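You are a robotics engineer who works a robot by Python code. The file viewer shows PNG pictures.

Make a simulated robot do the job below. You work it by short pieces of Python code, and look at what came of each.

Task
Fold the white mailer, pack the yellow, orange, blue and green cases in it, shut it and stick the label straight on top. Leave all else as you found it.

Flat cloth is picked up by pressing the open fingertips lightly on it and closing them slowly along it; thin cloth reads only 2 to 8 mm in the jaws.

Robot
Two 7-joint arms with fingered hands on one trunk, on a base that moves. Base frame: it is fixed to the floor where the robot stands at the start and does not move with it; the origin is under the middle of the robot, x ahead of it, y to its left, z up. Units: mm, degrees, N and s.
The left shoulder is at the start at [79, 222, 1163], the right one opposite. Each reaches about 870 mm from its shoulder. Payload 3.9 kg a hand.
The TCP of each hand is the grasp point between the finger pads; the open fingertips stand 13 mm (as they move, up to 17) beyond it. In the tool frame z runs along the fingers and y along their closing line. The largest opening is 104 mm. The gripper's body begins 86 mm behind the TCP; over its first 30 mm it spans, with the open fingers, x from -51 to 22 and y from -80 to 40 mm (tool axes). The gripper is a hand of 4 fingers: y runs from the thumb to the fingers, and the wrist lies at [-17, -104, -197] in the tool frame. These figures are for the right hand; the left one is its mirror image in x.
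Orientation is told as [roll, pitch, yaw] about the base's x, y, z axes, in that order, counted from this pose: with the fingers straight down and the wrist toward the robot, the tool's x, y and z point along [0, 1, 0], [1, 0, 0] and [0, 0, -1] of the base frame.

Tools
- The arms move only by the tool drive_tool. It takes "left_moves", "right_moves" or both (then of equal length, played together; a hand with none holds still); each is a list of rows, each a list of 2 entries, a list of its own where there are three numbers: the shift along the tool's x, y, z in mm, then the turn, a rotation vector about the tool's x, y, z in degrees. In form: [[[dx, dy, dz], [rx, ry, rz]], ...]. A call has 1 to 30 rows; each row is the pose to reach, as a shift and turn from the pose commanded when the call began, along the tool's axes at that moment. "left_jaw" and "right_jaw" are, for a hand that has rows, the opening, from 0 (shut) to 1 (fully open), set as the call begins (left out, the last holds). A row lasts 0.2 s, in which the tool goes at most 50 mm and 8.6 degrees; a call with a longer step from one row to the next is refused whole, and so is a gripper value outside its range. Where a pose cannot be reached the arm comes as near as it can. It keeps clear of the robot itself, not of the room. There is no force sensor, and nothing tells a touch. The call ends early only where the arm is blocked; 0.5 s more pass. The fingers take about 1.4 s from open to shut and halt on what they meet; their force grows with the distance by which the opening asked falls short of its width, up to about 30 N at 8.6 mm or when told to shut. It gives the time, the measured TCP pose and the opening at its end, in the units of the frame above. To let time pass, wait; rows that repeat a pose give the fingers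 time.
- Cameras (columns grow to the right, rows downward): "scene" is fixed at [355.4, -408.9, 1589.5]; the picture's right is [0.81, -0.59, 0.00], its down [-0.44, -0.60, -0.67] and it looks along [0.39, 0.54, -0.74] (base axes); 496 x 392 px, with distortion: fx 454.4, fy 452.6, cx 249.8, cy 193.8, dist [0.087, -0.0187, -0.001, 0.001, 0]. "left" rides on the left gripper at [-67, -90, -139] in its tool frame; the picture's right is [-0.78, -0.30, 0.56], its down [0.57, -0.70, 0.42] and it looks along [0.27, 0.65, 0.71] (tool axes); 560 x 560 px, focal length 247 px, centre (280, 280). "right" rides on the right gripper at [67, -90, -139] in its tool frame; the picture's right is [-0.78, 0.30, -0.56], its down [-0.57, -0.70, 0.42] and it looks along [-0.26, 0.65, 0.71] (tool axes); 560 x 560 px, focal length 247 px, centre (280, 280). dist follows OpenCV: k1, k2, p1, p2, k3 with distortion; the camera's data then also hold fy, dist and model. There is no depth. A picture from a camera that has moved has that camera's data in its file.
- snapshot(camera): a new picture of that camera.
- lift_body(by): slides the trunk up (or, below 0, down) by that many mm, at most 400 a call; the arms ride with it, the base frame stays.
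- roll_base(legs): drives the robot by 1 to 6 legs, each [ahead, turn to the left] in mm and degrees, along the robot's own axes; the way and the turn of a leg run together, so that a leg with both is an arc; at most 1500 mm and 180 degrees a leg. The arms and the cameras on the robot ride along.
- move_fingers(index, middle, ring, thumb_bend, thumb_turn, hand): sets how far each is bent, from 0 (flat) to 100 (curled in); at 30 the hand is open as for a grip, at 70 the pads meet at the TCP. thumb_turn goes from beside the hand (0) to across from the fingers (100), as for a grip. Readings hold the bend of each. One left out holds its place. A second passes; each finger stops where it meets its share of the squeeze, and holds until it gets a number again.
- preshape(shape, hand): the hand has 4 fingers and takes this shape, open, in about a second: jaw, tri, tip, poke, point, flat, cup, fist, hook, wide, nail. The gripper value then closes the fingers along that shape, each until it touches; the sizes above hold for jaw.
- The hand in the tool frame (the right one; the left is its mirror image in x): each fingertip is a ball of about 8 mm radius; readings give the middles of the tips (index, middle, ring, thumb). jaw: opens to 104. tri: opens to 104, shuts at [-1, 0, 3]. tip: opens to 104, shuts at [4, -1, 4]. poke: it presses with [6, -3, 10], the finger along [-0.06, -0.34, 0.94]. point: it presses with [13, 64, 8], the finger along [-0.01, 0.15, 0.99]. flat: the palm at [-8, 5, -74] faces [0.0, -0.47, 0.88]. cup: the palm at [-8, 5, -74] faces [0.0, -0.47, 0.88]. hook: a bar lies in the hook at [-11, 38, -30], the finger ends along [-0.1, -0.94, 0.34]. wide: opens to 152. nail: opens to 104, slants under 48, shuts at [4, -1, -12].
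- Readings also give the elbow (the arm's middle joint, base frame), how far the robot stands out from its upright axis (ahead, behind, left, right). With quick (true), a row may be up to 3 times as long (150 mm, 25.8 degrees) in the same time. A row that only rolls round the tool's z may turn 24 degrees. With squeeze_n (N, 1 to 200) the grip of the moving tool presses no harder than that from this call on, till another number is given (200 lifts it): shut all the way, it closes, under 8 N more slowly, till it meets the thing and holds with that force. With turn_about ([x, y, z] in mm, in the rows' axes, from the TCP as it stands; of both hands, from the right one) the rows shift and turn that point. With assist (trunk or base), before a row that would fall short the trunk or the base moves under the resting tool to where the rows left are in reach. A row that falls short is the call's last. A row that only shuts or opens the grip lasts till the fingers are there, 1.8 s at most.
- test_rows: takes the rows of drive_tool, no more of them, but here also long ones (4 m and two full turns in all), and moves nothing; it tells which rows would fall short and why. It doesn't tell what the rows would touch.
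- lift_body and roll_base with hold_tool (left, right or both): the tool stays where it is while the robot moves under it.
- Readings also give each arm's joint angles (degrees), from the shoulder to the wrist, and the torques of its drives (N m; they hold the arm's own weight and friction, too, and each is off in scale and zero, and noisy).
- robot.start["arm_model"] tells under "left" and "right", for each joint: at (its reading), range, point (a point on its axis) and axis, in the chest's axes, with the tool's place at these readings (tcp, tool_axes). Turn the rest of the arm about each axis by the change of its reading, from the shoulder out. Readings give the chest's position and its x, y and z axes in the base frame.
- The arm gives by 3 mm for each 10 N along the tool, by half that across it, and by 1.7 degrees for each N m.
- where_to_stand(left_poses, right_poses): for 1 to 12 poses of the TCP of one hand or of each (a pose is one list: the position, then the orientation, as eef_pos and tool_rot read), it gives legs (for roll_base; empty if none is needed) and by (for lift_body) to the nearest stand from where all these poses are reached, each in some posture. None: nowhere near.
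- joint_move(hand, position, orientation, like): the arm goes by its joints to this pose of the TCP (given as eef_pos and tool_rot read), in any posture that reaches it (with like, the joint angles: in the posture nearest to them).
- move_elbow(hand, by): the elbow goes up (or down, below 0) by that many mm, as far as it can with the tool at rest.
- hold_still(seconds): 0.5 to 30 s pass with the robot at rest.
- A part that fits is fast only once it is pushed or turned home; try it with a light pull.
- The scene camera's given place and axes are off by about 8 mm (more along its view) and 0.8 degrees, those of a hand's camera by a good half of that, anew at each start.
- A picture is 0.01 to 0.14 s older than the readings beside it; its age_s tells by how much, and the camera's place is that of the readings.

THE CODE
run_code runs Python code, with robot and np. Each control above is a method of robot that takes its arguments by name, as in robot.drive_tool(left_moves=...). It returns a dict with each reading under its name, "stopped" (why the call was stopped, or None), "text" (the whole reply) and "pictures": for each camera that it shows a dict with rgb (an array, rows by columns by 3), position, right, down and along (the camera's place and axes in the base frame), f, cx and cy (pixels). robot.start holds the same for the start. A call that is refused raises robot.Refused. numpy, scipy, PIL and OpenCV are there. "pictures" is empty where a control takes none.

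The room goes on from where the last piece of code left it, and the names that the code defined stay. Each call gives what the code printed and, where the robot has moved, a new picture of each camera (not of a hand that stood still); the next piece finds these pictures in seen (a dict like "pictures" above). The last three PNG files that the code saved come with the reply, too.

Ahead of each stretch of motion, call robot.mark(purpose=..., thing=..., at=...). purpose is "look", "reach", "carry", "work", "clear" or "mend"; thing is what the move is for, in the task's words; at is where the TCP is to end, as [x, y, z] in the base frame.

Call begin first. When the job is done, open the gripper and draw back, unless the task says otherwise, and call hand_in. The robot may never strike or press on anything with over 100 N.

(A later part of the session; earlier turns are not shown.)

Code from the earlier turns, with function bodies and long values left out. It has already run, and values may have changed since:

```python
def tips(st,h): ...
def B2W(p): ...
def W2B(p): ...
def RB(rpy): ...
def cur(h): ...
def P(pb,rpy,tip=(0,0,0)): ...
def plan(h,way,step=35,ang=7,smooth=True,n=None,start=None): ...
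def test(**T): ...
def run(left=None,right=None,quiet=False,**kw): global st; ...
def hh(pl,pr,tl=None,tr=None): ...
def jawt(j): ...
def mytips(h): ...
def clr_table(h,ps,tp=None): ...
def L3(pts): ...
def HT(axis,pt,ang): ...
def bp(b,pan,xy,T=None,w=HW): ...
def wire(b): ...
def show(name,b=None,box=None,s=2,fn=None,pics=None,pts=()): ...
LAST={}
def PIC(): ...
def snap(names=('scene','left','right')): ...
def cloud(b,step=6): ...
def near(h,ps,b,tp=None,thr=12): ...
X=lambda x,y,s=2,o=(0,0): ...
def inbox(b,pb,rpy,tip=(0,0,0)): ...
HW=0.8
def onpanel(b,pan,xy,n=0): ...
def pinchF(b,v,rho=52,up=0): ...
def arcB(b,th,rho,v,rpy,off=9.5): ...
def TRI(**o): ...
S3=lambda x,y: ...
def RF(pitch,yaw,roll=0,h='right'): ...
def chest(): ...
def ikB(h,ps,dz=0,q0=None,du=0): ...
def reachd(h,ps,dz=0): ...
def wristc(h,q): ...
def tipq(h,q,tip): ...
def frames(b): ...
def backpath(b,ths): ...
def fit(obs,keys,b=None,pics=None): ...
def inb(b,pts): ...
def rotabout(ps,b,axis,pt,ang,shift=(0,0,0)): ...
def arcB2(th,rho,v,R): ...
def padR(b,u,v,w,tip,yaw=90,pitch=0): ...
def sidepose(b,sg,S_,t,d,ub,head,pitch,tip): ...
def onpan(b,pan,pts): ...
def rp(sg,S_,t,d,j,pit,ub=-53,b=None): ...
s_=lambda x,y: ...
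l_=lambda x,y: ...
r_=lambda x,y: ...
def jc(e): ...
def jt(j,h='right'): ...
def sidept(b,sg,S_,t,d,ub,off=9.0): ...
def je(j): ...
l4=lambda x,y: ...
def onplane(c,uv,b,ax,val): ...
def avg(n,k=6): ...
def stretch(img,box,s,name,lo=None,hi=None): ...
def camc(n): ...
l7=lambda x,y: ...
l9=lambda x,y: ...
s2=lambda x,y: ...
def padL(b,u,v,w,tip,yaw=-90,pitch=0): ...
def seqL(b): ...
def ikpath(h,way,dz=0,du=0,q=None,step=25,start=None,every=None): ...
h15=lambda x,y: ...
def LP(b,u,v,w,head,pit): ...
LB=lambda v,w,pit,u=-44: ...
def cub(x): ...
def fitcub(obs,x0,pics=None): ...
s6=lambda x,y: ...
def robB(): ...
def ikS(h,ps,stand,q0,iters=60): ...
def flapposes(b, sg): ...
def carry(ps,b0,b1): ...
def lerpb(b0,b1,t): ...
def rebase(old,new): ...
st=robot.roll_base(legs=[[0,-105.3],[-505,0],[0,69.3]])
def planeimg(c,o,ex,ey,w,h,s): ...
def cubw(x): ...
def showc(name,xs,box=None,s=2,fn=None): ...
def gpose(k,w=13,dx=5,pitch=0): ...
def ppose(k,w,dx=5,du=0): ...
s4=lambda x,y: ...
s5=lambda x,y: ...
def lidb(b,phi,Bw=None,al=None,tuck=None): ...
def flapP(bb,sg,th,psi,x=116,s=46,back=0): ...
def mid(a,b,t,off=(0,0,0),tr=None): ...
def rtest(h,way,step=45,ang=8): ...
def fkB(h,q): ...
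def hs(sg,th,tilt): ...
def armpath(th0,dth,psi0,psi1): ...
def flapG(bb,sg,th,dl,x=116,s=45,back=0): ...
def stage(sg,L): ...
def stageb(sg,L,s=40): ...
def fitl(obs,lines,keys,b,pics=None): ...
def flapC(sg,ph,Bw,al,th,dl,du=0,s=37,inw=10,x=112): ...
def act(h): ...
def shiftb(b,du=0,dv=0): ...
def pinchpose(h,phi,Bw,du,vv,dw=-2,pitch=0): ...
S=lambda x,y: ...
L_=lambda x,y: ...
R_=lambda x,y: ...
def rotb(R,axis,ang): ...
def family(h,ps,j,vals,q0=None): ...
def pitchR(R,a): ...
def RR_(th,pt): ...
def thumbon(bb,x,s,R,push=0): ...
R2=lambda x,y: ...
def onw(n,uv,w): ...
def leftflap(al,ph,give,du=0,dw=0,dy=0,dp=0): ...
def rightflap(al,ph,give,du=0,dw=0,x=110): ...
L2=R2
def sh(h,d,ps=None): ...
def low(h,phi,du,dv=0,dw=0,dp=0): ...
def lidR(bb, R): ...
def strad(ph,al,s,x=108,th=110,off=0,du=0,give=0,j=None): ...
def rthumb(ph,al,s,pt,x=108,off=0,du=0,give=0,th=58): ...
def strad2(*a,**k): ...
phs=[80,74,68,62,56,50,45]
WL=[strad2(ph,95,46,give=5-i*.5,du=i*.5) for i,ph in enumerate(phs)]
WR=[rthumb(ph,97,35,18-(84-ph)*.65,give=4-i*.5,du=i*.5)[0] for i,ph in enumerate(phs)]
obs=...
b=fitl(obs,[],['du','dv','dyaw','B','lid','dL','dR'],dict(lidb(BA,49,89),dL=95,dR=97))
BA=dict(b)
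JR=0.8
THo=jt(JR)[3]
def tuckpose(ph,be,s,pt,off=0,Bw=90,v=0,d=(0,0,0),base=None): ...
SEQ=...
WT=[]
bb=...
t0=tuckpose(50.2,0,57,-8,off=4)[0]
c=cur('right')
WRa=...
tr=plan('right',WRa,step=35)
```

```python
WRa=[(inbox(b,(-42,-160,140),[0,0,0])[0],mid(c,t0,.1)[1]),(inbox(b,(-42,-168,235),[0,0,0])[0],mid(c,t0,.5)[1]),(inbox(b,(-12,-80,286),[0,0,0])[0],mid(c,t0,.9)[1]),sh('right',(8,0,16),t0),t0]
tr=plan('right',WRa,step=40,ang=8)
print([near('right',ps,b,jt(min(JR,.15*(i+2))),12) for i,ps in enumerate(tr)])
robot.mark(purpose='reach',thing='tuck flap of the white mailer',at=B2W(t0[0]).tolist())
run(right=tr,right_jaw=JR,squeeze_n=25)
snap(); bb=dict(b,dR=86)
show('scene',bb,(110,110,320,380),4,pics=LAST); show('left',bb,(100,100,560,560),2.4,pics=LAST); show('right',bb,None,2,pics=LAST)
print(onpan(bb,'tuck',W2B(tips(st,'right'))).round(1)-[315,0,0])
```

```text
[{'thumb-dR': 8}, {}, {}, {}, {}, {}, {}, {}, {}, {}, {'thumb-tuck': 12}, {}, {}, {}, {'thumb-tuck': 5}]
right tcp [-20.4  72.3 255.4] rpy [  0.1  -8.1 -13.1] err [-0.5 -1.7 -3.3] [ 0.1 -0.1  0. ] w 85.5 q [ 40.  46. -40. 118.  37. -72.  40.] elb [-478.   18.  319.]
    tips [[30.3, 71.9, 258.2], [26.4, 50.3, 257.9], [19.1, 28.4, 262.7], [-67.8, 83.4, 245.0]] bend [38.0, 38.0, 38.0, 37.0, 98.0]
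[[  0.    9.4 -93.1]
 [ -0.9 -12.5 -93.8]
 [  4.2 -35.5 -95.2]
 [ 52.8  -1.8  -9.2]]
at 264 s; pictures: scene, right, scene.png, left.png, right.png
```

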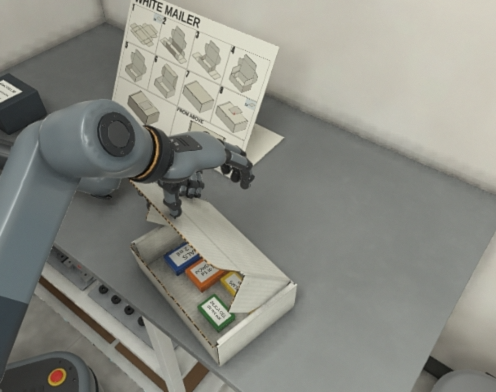

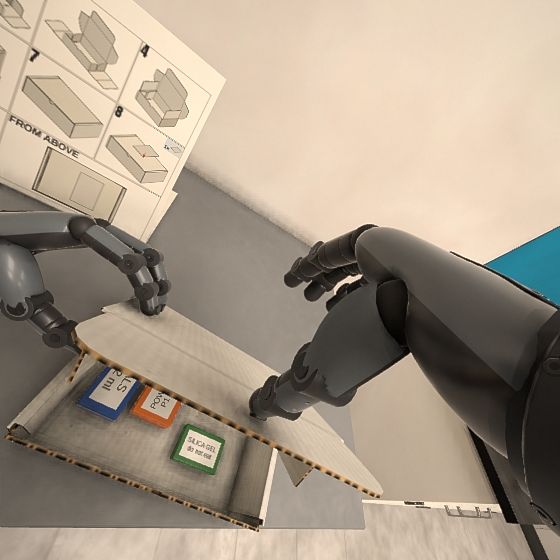

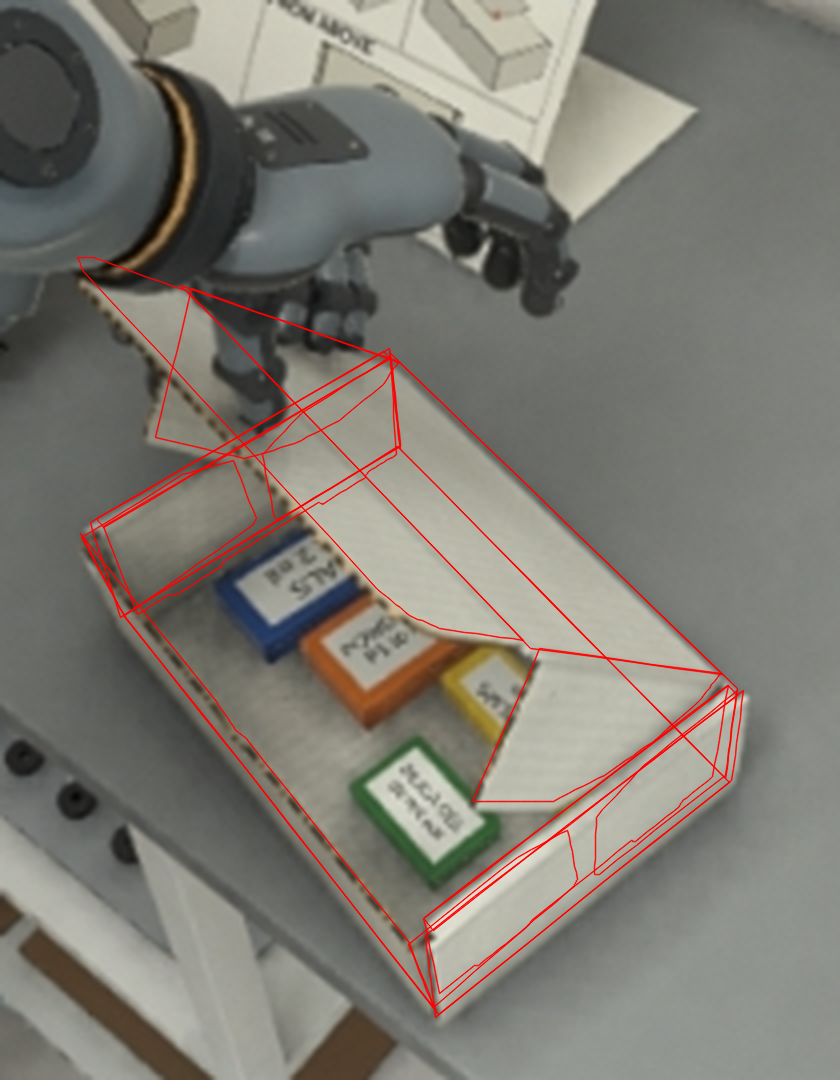

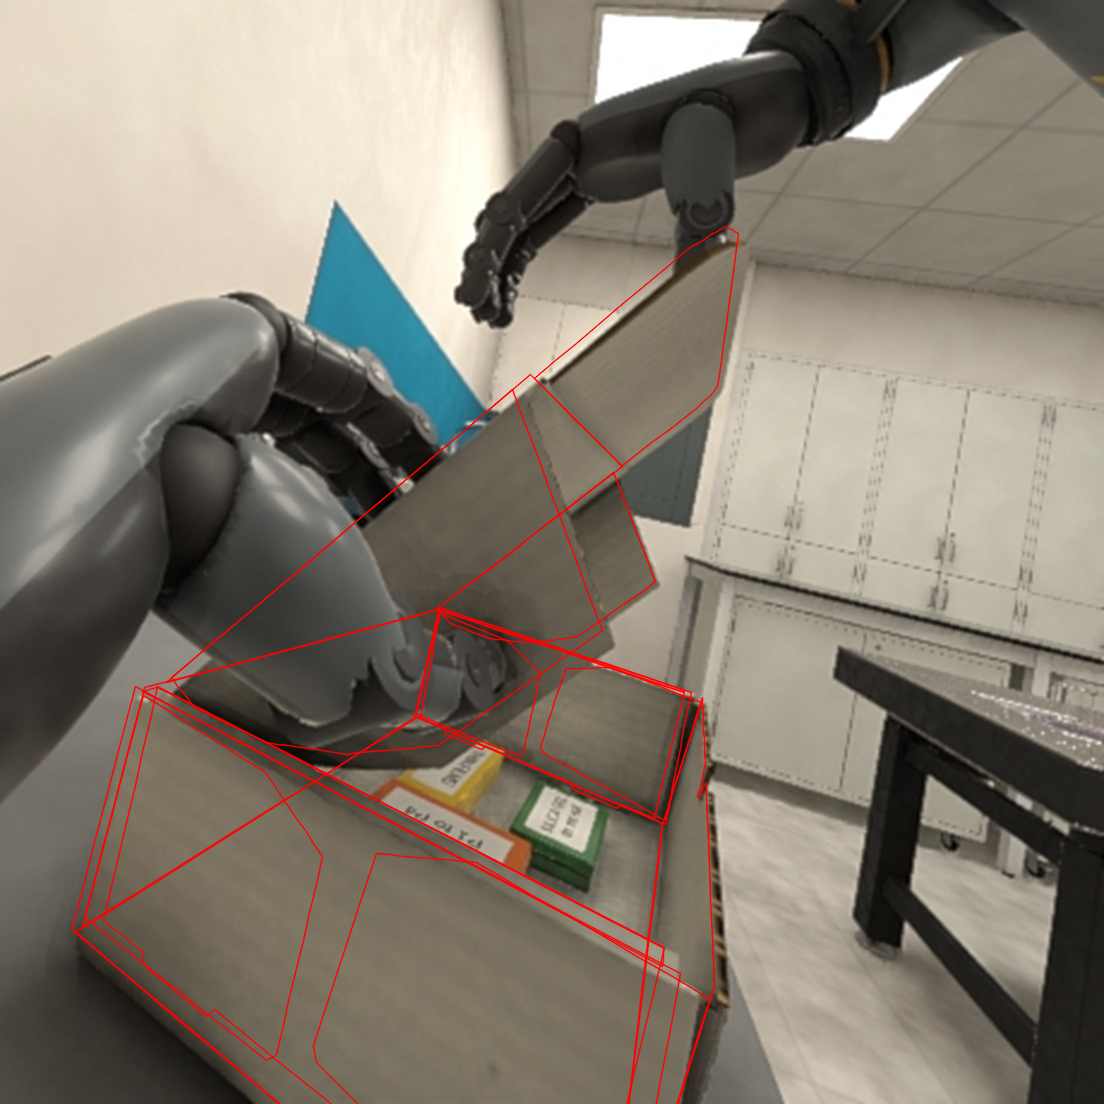

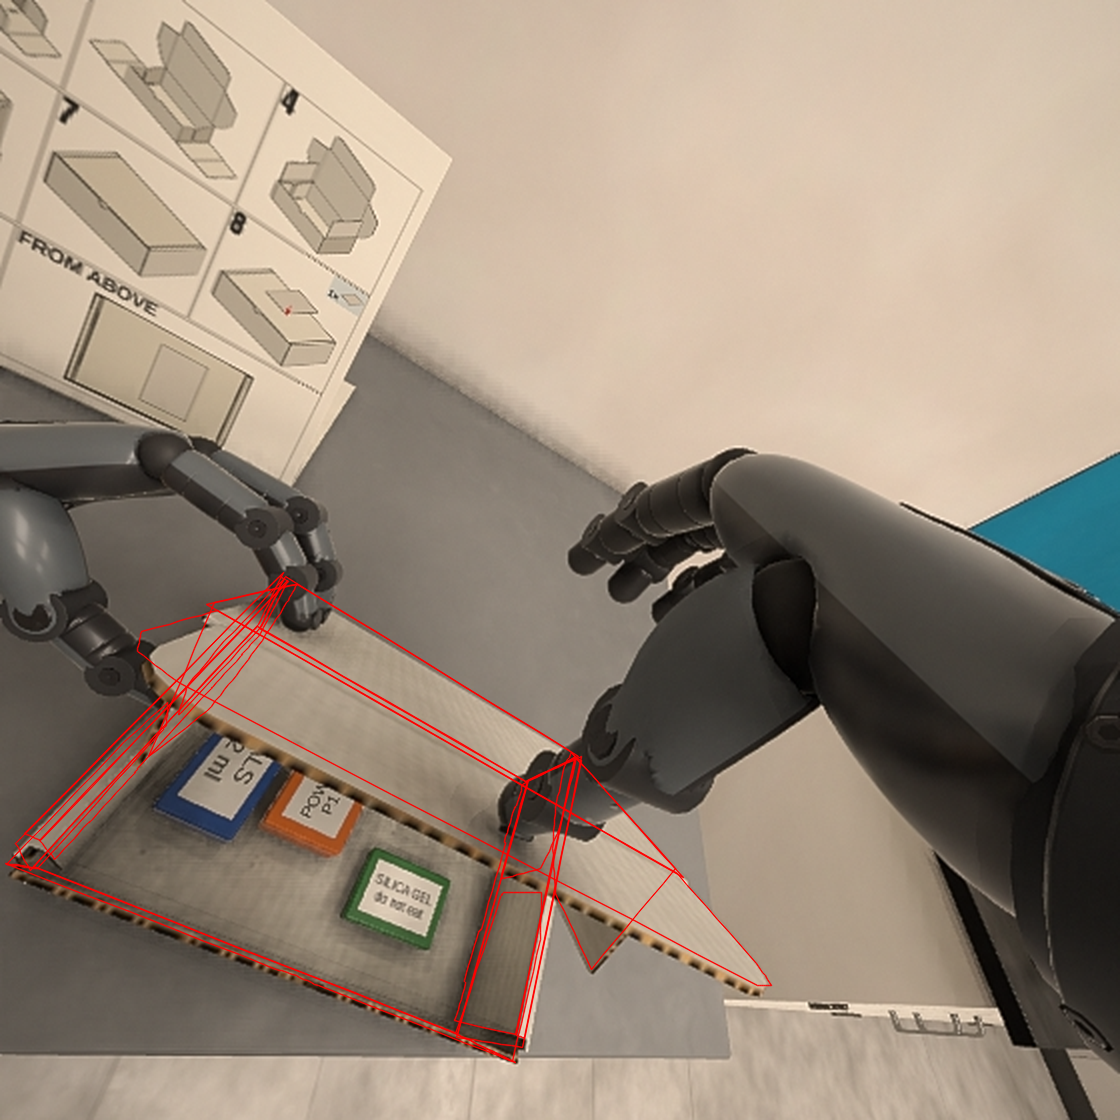

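```python
obs=[('scene','lid',(315,-114),S(524,648)),('scene','SL',(-82.5,201),S(82,532)),('scene','SR',(82.5,-201),S(748,700)),('scene','SR',(-82.5,-201),S(428,934)),('scene','SR',(-82.5,-125.2),S(440,1022)),('scene','dR',(286,-180),S(476,804)),('scene','dL',(286,180),S(148,440)),
('left','lid',(315,114),(100+543/2.4-.3,100+378/2.4-.3)),('left','SL',(82.5,125.2),(100+74/2.4-.3,100+948/2.4-.3)),('right','lid',(315,114),R2(205,620)),('right','dR',(286,-180),R2(592,972))]
b=fitl(obs,[],['du','dv','dyaw','lid','dL','dR'],dict(b,dR=86))
BA=dict(b); BOX=dict(b); G0=frames(b)['base']
def backstop(du=0,dw=0,v=40,pt=-6):
    R=RB([0,pt,-84.3]); t=jt(1,'left'); return inbox(b,(91.5+du,v,60+dw),R,(t[0]+t[3])/2)
bs=backstop(); print(inb(b,jt(1,'left')@bs[1].T+bs[0]).round(1))
c=cur('left')
WLb=[sh('left',(6,32,6)),(inbox(b,(45,150,165),[0,0,0])[0],mid(c,bs,.35)[1]),(inbox(b,(100,85,135),[0,0,0])[0],mid(c,bs,.85)[1]),backstop(9,25),backstop(7,3),bs]
SEQ=[(47,4,56,-10),(44,9,56,-13),(38,14,55,-17),(28,18,54,-22),(18,20,53,-27),(10,24,52,-31)]
WR=[tuckpose(*a)[0] for a in SEQ]
tl=plan('left',WLb,step=35,ang=8); n=len(tl); tr=plan('right',WR,n=n-3); tr=tr+[tr[-1]]*3
phi_=np.interp(np.arange(n),[0,n-4],[48,10])
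for i in range(n):
    ph=np.degrees(np.arctan2(inb(b,tr[i][0]+tr[i][1]@THo)[0,2]-76,81-inb(b,tr[i][0]+tr[i][1]@THo)[0,0]))+1
    bb=lidb(b,ph,90,87,15); j=min(1,.45+.15*(i+2))
    print(round(ph),inb(b,tl[i][0]).round(),near('left',tl[i],bb,jt(j,'left'),12),hh(tl[i],tr[i],jt(j,'left'),jt(JR)))
print(ikpath('left',WLb)); test(left=tl,right=tr)
for a in [(28.5,98,45,-32),(21.5,98,45,-10)]: print(hh(bs,tuckpose(*a)[0],jt(1,'left'),jt(JR)))
```

```text
{'du': -24.3, 'dv': 73.9, 'dyaw': -12.2, 'lid': 40.1, 'dL': 98.1, 'dR': 85.9} phi 50.0 res [1.9 0.8 3.2 1.2 0.5 0.5 0.6 0.7 5.4 3.6 1. ]
[[ 91.4 -19.6  65.2]
 [114.4 -18.4  64.3]
 [138.3 -15.6  68.3]
 [ 91.6  99.6  54.8]]
53 [[  3. 124. 144.]] {'mid-lid': 10, 'ring-lid': 9, 'ring-dL': 9} (np.float64(102.7), 'ring', 'idx')
48 [[ 13. 141. 150.]] {} (np.float64(98.6), 'ring', 'idx')
42 [[ 24. 145. 157.]] {} (np.float64(89.1), 'ring', 'idx')
37 [[ 36. 148. 163.]] {} (np.float64(88.2), 'ring', 'idx')
32 [[ 47. 150. 165.]] {} (np.float64(91.1), 'ring', 'idx')
26 [[ 59. 145. 163.]] {} (np.float64(92.3), 'ring', 'idx')
21 [[ 73. 132. 157.]] {} (np.float64(93.4), 'ring', 'idx')
16 [[ 86. 114. 150.]] {} (np.float64(96.7), 'ring', 'idx')
10 [[ 97.  95. 141.]] {} (np.float64(101.1), 'ring', 'idx')
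8 [[102.  74. 128.]] {} (np.float64(102.9), 'ring', 'idx')
8 [[106.  49. 106.]] {} (np.float64(108.2), 'ring', 'mid')
8 [[106.  40.  74.]] {'mid-B': 11, 'ring-B': -3, 'thumb-B': 10, 'mid-lid': 11, 'ring-lid': -5, 'thumb-lid': 9} (np.float64(119.4), 'idx', 'idx')
8 [[97. 40. 62.]] {'mid-B': 3, 'ring-B': -6, 'thumb-B': 0, 'mid-lid': 5, 'ring-lid': -7, 'thumb-lid': 0} (np.float64(111.4), 'idx', 'idx')
[([4, 23, -26, 79, -29, 44, 97], 0, [-161, 679, 189]), ([19, 45, -37, 83, -36, 36, 108], 0, [-61, 709, 260]), ([60, 47, -77, 67, -46, 31, 121], 0, [28, 597, 383]), ([69, 33, -89, 50, -48, 31, 122], 0, [12, 518, 386]), ([66, 31, -88, 47, -47, 30, 119], 0, [5, 514, 371]), ([66, 31, -89, 49, -47, 29, 120], 0, [6, 517, 372])]
every row is in reach
left fingertips at the last pose, as now bent (base frame): [[651.0, -3.0, 913.0], [672.0, -1.0, 913.0], [692.0, 3.0, 917.0], [650.0, 60.0, 909.0]]
right fingertips at the last pose, as now bent (base frame): [[517.0, -11.0, 1000.0], [519.0, -33.0, 1000.0], [518.0, -56.0, 1003.0], [433.0, -27.0, 950.0]]
(np.float64(69.9), 'idx', 'idx')
(np.float64(53.5), 'ring', 'mid')
at 264 s; pictures: scene
```

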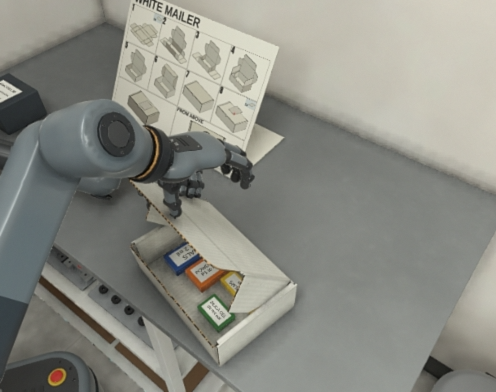

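```python
bs=backstop(-1)
WLb=[sh('left',(6,32,6)),(inbox(b,(45,150,165),[0,0,0])[0],mid(c,bs,.35)[1]),(inbox(b,(100,85,135),[0,0,0])[0],mid(c,bs,.85)[1]),backstop(10,25),backstop(8,2),bs]
tl=plan('left',WLb,step=33,ang=8)[:-1]+[backstop(4,0),bs]; n=len(tl); tr=plan('right',WR,n=n-3); tr=tr+[tr[-1]]*3
print([near('left',ps,lidb(b,10,90,87,20),jt(1),12) for ps in tl[-5:]])
robot.mark(purpose='work',thing='lid of the white mailer',at=B2W(tr[-1][0]).tolist())
run(left=tl,right=tr,left_jaw=1)
snap(); bb=lidb(b,10,90,87,24)
show('scene',bb,(110,110,320,380),4,pics=LAST); show('left',bb,None,2,pics=LAST); show('right',bb,None,2,pics=LAST)
print(inb(b,W2B(tips(st,'right'))).round(1),inb(b,W2B(tips(st,'left'))).round(1))
```

```text
[{}, {}, {'thumb-B': 10, 'idx-B': 11, 'thumb-lid': 10, 'idx-lid': 10}, {'thumb-B': 4, 'idx-B': 5, 'thumb-lid': 4, 'idx-lid': 5}, {'thumb-B': 0, 'idx-B': 0, 'thumb-lid': -1, 'idx-lid': 0}]
left tcp [80.9 90.8 60.4] rpy [  0.1  -6.  -96.6] err [ 2.3 -2.1 -1.6] [-0.  -0.1 -0.1] w 98.2 q [ 57.  28. -66.  46. -73.  37. 126.] elb [-11. 520. 336.]
    tips [[61.8, 34.0, 64.4], [84.8, 30.1, 62.5], [108.8, 27.9, 65.8], [88.1, 149.7, 53.4]] bend [31.0, 30.0, 30.0, 32.0, 98.0]
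right tcp [-107.    87.7  124.1] rpy [  0.5 -31.  -12.2] err [ 1.2 -4.4 -3. ] [ 0.4 -0.1  0.3] w 84.3 q [ -6.  42. -35. 121. -10. -28.  44.] elb [-645.  131.  233.]
    tips [[-61.2, 89.2, 146.0], [-64.7, 67.6, 146.0], [-73.2, 45.8, 149.5], [-146.9, 96.4, 95.6]] bend [38.0, 38.0, 38.0, 38.0, 99.0]
[[ -39.3    7.1  146. ]
 [ -38.2  -14.8  146. ]
 [ -41.9  -37.8  149.5]
 [-124.6   -4.    95.6]] [[ 92.5 -20.8  64.4]
 [115.9 -19.7  62.5]
 [139.8 -16.7  65.8]
 [ 93.8  97.9  53.4]]
at 268 s; pictures: scene, right, left, scene.png, left.png, right.png
```

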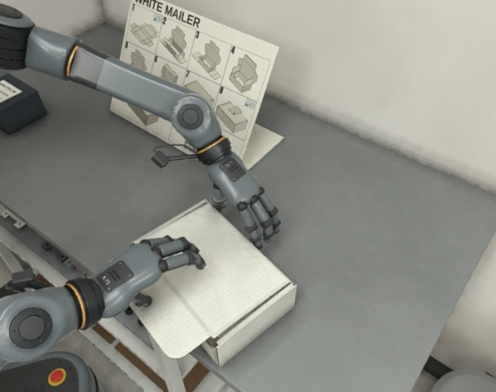

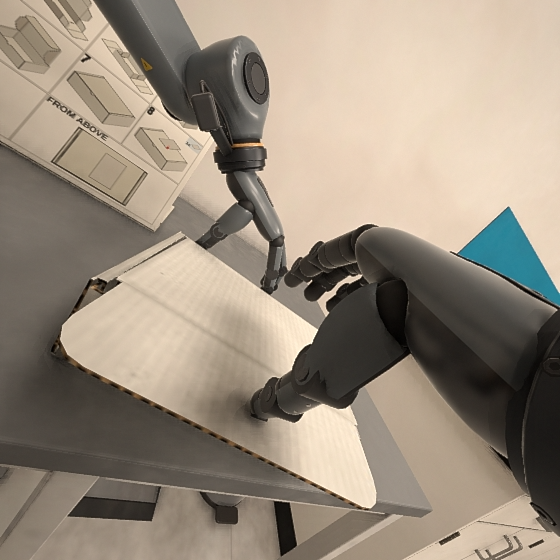

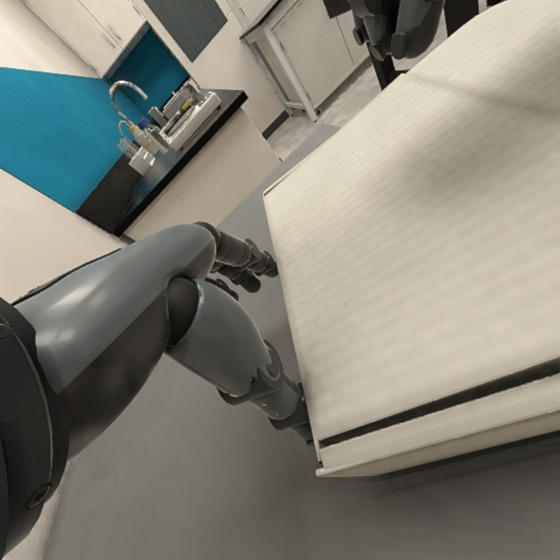

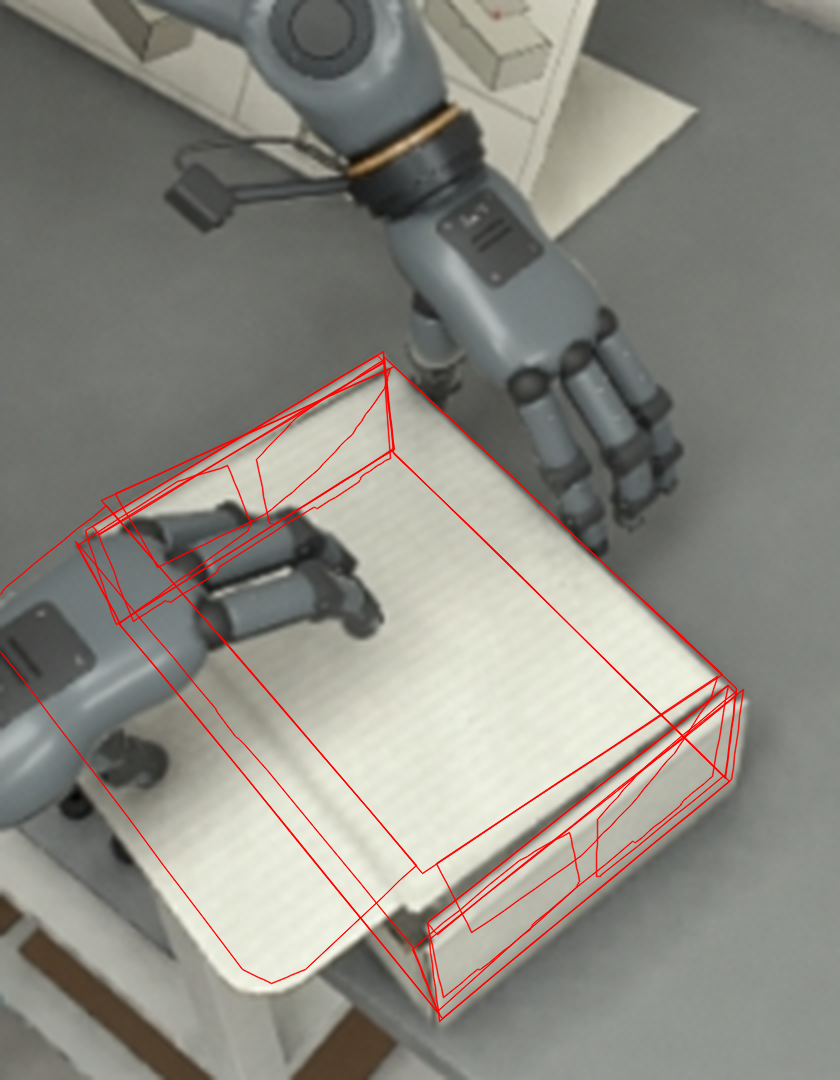

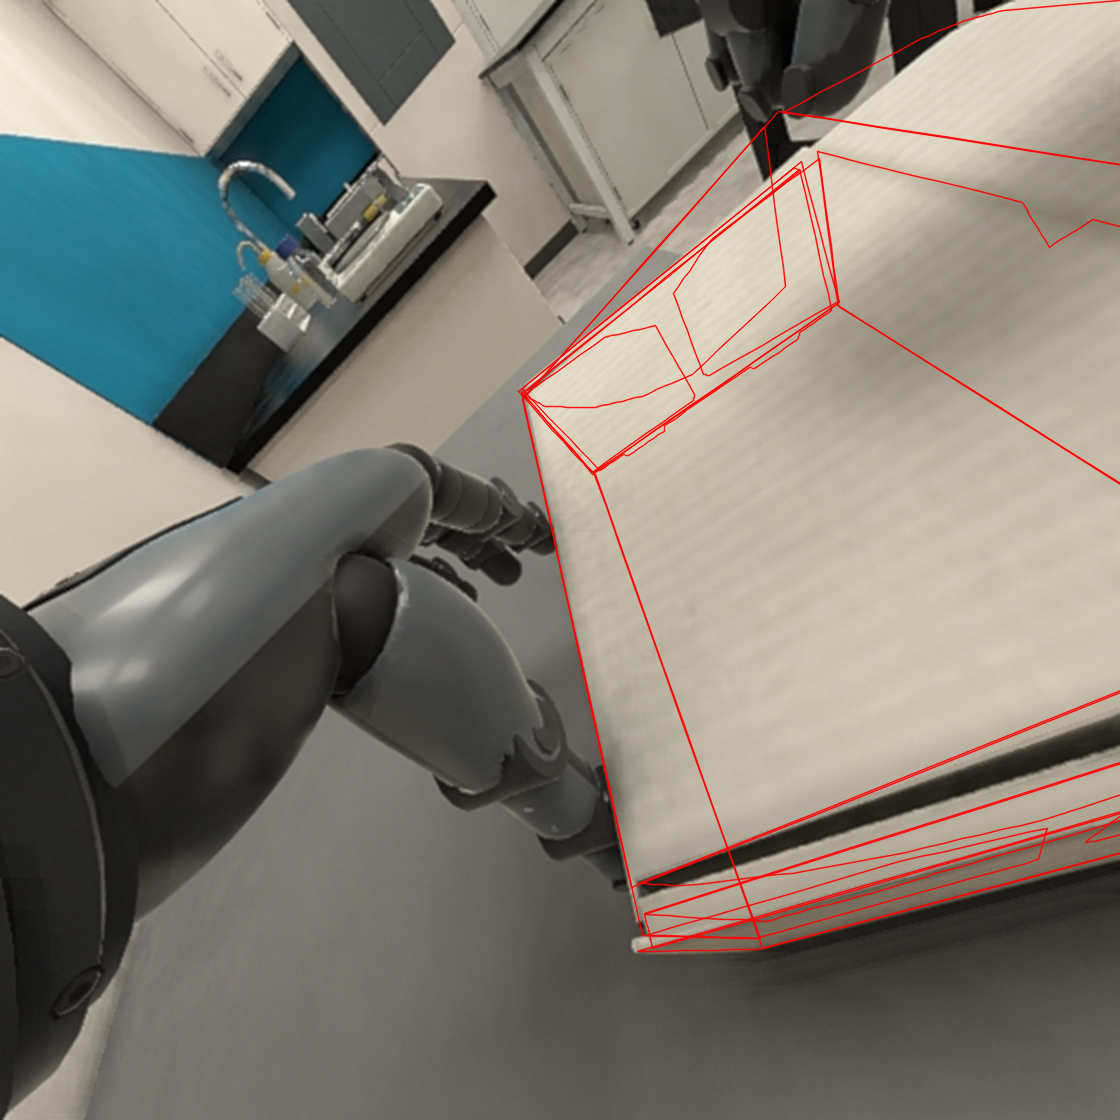

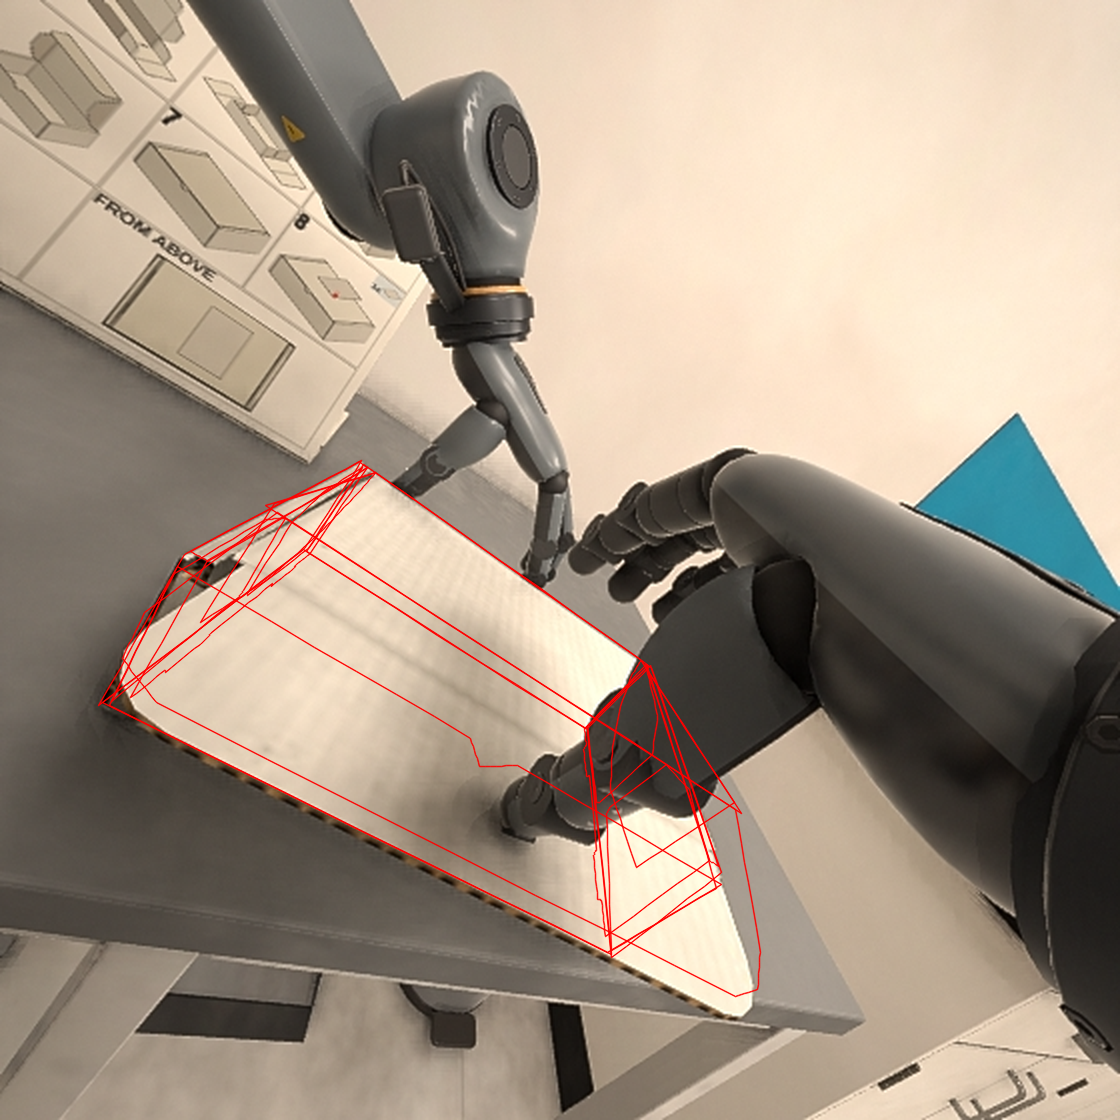

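```python
obs=[('scene','lid',(315,-114),S(418,912)),('scene','SR',(82.5,-201),S(748,700)),('scene','SR',(-82.5,-201),S(432,936)),('scene','SR',(-82.5,-125.2),S(440,1022)),
('left','lid',(315,-114),L2(812,147)),('left','SL',(82.5,201),L2(634,948)),('left','lid',(156.5,-114),L2(526,392)),('right','SL',(82.5,201),R2(361,463)),('right','SL',(-82.5,201),R2(183,553)),('right','lid',(315,114),R2(243,560)),('right','SL',(-82.5,125.2),R2(102,706))]
lines=[('right','tuck',(383,90),(383,-90),R2(250,783)),('right','tuck',(383,90),(383,-90),R2(660,983)),('scene','tuck',(383,90),(383,-90),S(150,880)),('scene','tuck',(315,-110),(368,-110),S(330,965)),('right','tuck',(315,110),(368,110),R2(170,610))]
b1=fitl(obs,lines,['du','dv','dyaw','B','lid','tuck'],lidb(b,4,90,87,6))
show('scene',b1,(110,110,320,380),4,pics=LAST); show('right',b1,(30,200,450,530),2.8,pics=LAST)
print(onpan(b1,'tuck',W2B(tips(st,'right'))).round(1)-[315,0,0]); print(inb(b1,W2B(tips(st,'left'))).round(1))
```

```text
{'du': -24.0, 'dv': 73.0, 'dyaw': -12.2, 'B': 93.9, 'lid': 83.3, 'tuck': 0.7} phi 2.8 res [1.5 2.8 1.  0.3 3.2 1.  1.3 1.3 2.1 7.3 0.4 0.  0.1 0.1 1.  0.1]
[[-40.3   8.  -62.8]
 [-41.5 -13.9 -62.9]
 [-37.6 -36.9 -66.2]
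 [ 43.1  -3.   -9.3]]
[[ 92.1 -20.   64.4]
 [115.4 -18.9  62.5]
 [139.3 -16.   65.8]
 [ 93.4  98.7  53.4]]
at 268 s; pictures: scene.png, right.png
```

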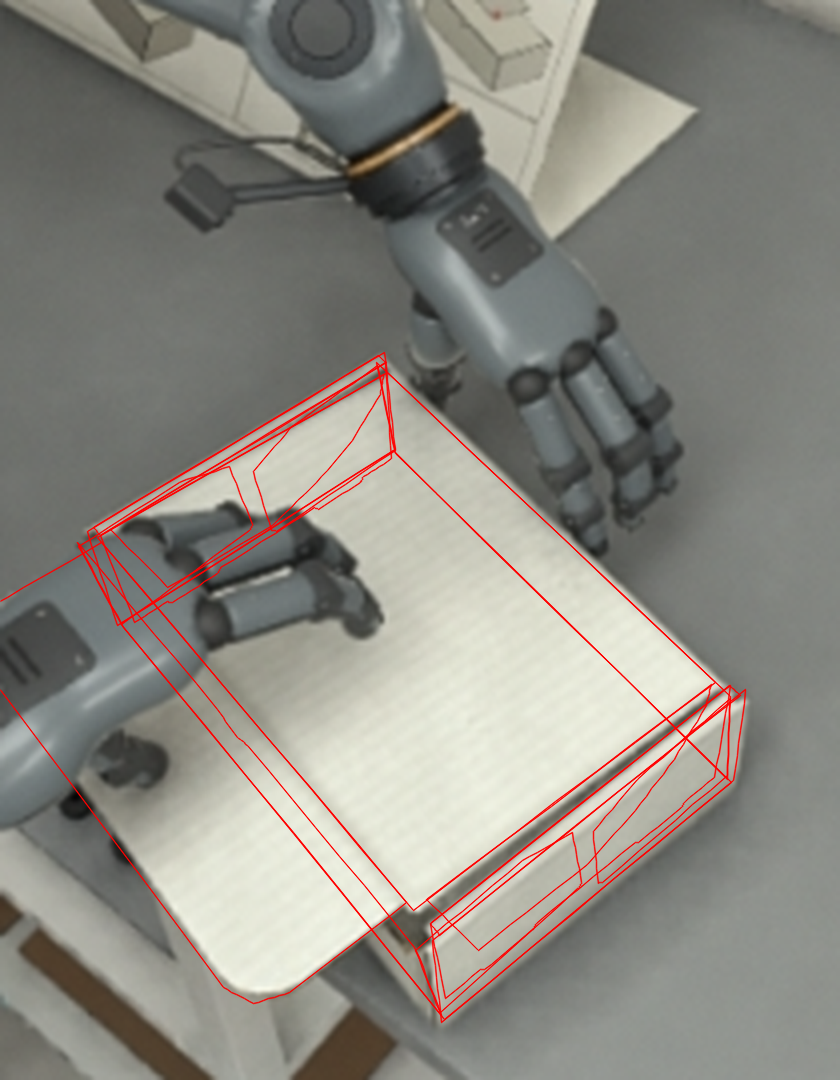

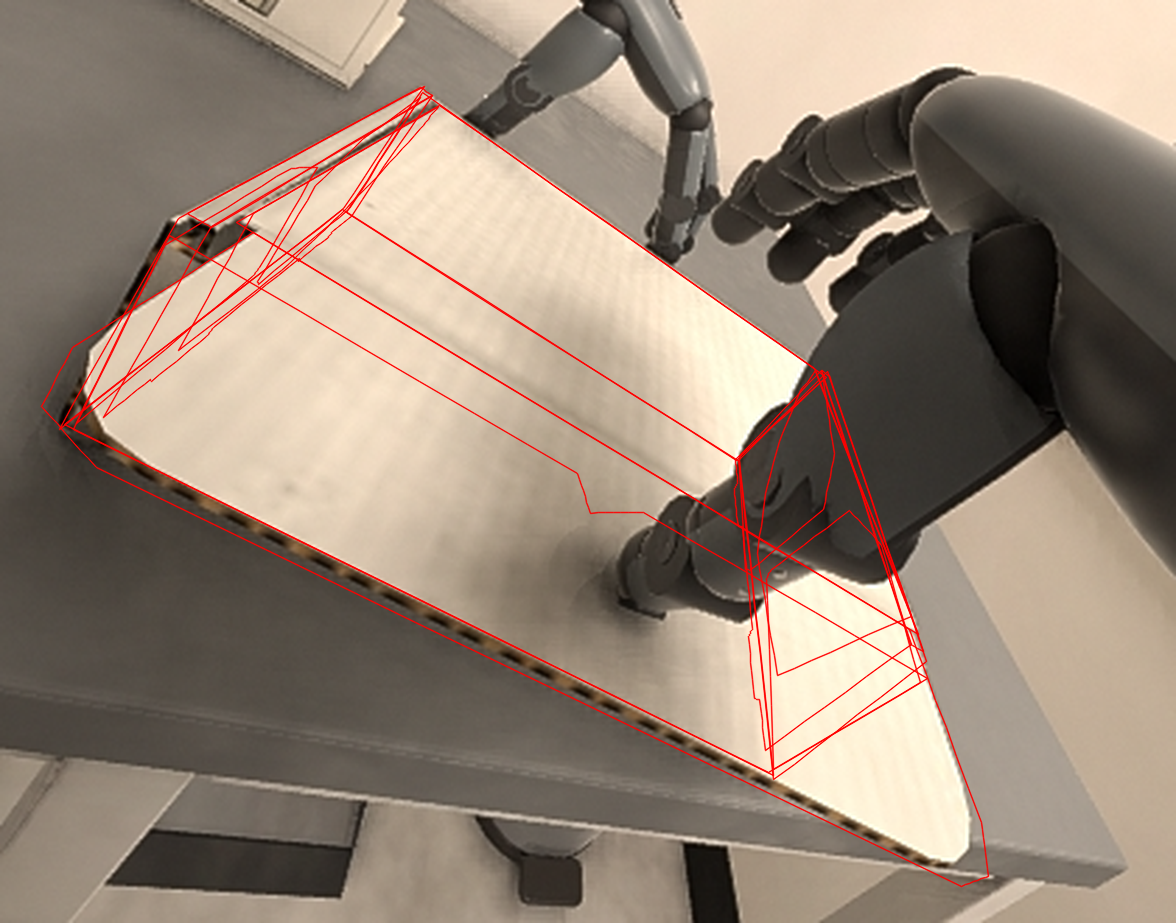

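```python
from scipy.optimize import brentq
b=dict(b1,B=90,lid=87,du=-23.6); BA=dict(b); BOX=dict(b); G0=frames(b)['base']
def phimin(be,F=84,Bw=89,cl=2.8):
    def f(ph):
        bb=dict(lidb(b,ph,Bw,87,be),F=F); q=onpan(bb,'tuck',bp(bb,'F',(-157,50)))[0]; return q[2]-HW-cl
    ph=brentq(f,-3,40); bb=dict(lidb(b,ph,Bw,87,be),F=F); return round(ph,1),round(onpan(bb,'tuck',bp(bb,'F',(-157,50)))[0][0]-315)
for be in (0,10,20,30,40,50,60,70,75,80,85,88,90):
    try: print(be,phimin(be),phimin(be,90))
    except Exception as e: print(be,e)
print(inb(b,bp(b,'F',(-157,50))),inb(b,bp(b,'lid',(156.5,0))))
THo=np.array(st['right_fingertips'][3]); print(THo,inb(b,cur('right')[0]+cur('right')[1]@THo))
```

```text
0 (1.0, 13) (1.2, 5)
10 (1.7, 13) (1.5, 5)
20 (2.5, 14) (1.8, 6)
30 (3.5, 16) (2.2, 7)
40 (4.6, 18) (2.8, 8)
50 (6.1, 21) (3.5, 10)
60 (8.2, 26) (4.7, 13)
70 (11.4, 35) (6.6, 18)
75 (13.6, 41) (8.0, 22)
80 (16.4, 48) (10.2, 28)
85 (20.0, 58) (13.2, 37)
88 (22.6, 66) (15.6, 43)
90 (24.5, 71) (17.5, 49)
[[-88.8  50.   76.4]] [[81.   0.  76.1]]
[  0.  -49.7   3.4] [[-127.5    0.9   98.6]]
at 268 s; pictures: none, as the robot has not moved
```

```python
SEQ=[(1.5,2,53,-31),(1.8,11,54,-32),(2.7,21,53,-32),(3.8,31,52,-32),(5,41,51,-32),(6.6,51,50,-32),(8.8,61,49,-32),(12,70,48,-32)]
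WR=[tuckpose(*a,Bw=89,v=3)[0] for a in SEQ]
for ps in WR: print(inb(b,ps[0]+ps[1]@THo).round(1))
test(right=WR)
robot.mark(purpose='work',thing='tuck flap of the white mailer',at=B2W(WR[-1][0]).tolist())
run(right=WR)
snap(); bb=lidb(b,12,89,87,70)
show('scene',bb,(110,110,320,380),4,pics=LAST); show('left',bb,None,2,pics=LAST); show('right',bb,None,2,pics=LAST)
print(inb(b,W2B(tips(st,'right'))).round(1),inb(b,W2B(tips(st,'left'))).round(1))
```

```text
[[-129.2    3.    89.3]]
[[-130.9    3.    81.8]]
[[-129.2    3.    75.9]]
[[-126.3    3.    71.3]]
[[-122.3    3.    67.6]]
[[-117.4    3.    66.2]]
[[-111.7    3.    67.5]]
[[-106.     3.    73.5]]
every row is in reach
right fingertips at the last pose, as now bent (base frame): [[537.0, -7.0, 976.0], [540.0, -29.0, 977.0], [538.0, -52.0, 979.0], [454.0, -24.0, 924.0]]
right tcp [-88.3  90.  102.1] rpy [ -0.1 -31.4 -11.7] err [-1.2  0.2 -0.6] [0.  0.6 0.4] w 83.9 q [ -4.  38. -37. 115. -13. -25.  44.] elb [-626.  140.  218.]
    tips [[-42.6, 91.8, 124.2], [-46.1, 70.2, 124.4], [-54.6, 48.4, 128.1], [-131.9, 100.6, 72.1]] bend [38.0, 38.0, 38.0, 38.0, 97.0]
[[ -22.6   14.4  124.2]
 [ -21.4   -7.5  124.4]
 [ -25.1  -30.5  128.1]
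 [-111.7    4.1   72.1]] [[ 93.3 -16.9  63.2]
 [115.6 -15.3  62.2]
 [139.5 -12.4  65.6]
 [ 94.2 103.5  52.8]]
at 270 s; pictures: scene, right, scene.png, left.png, right.png
```

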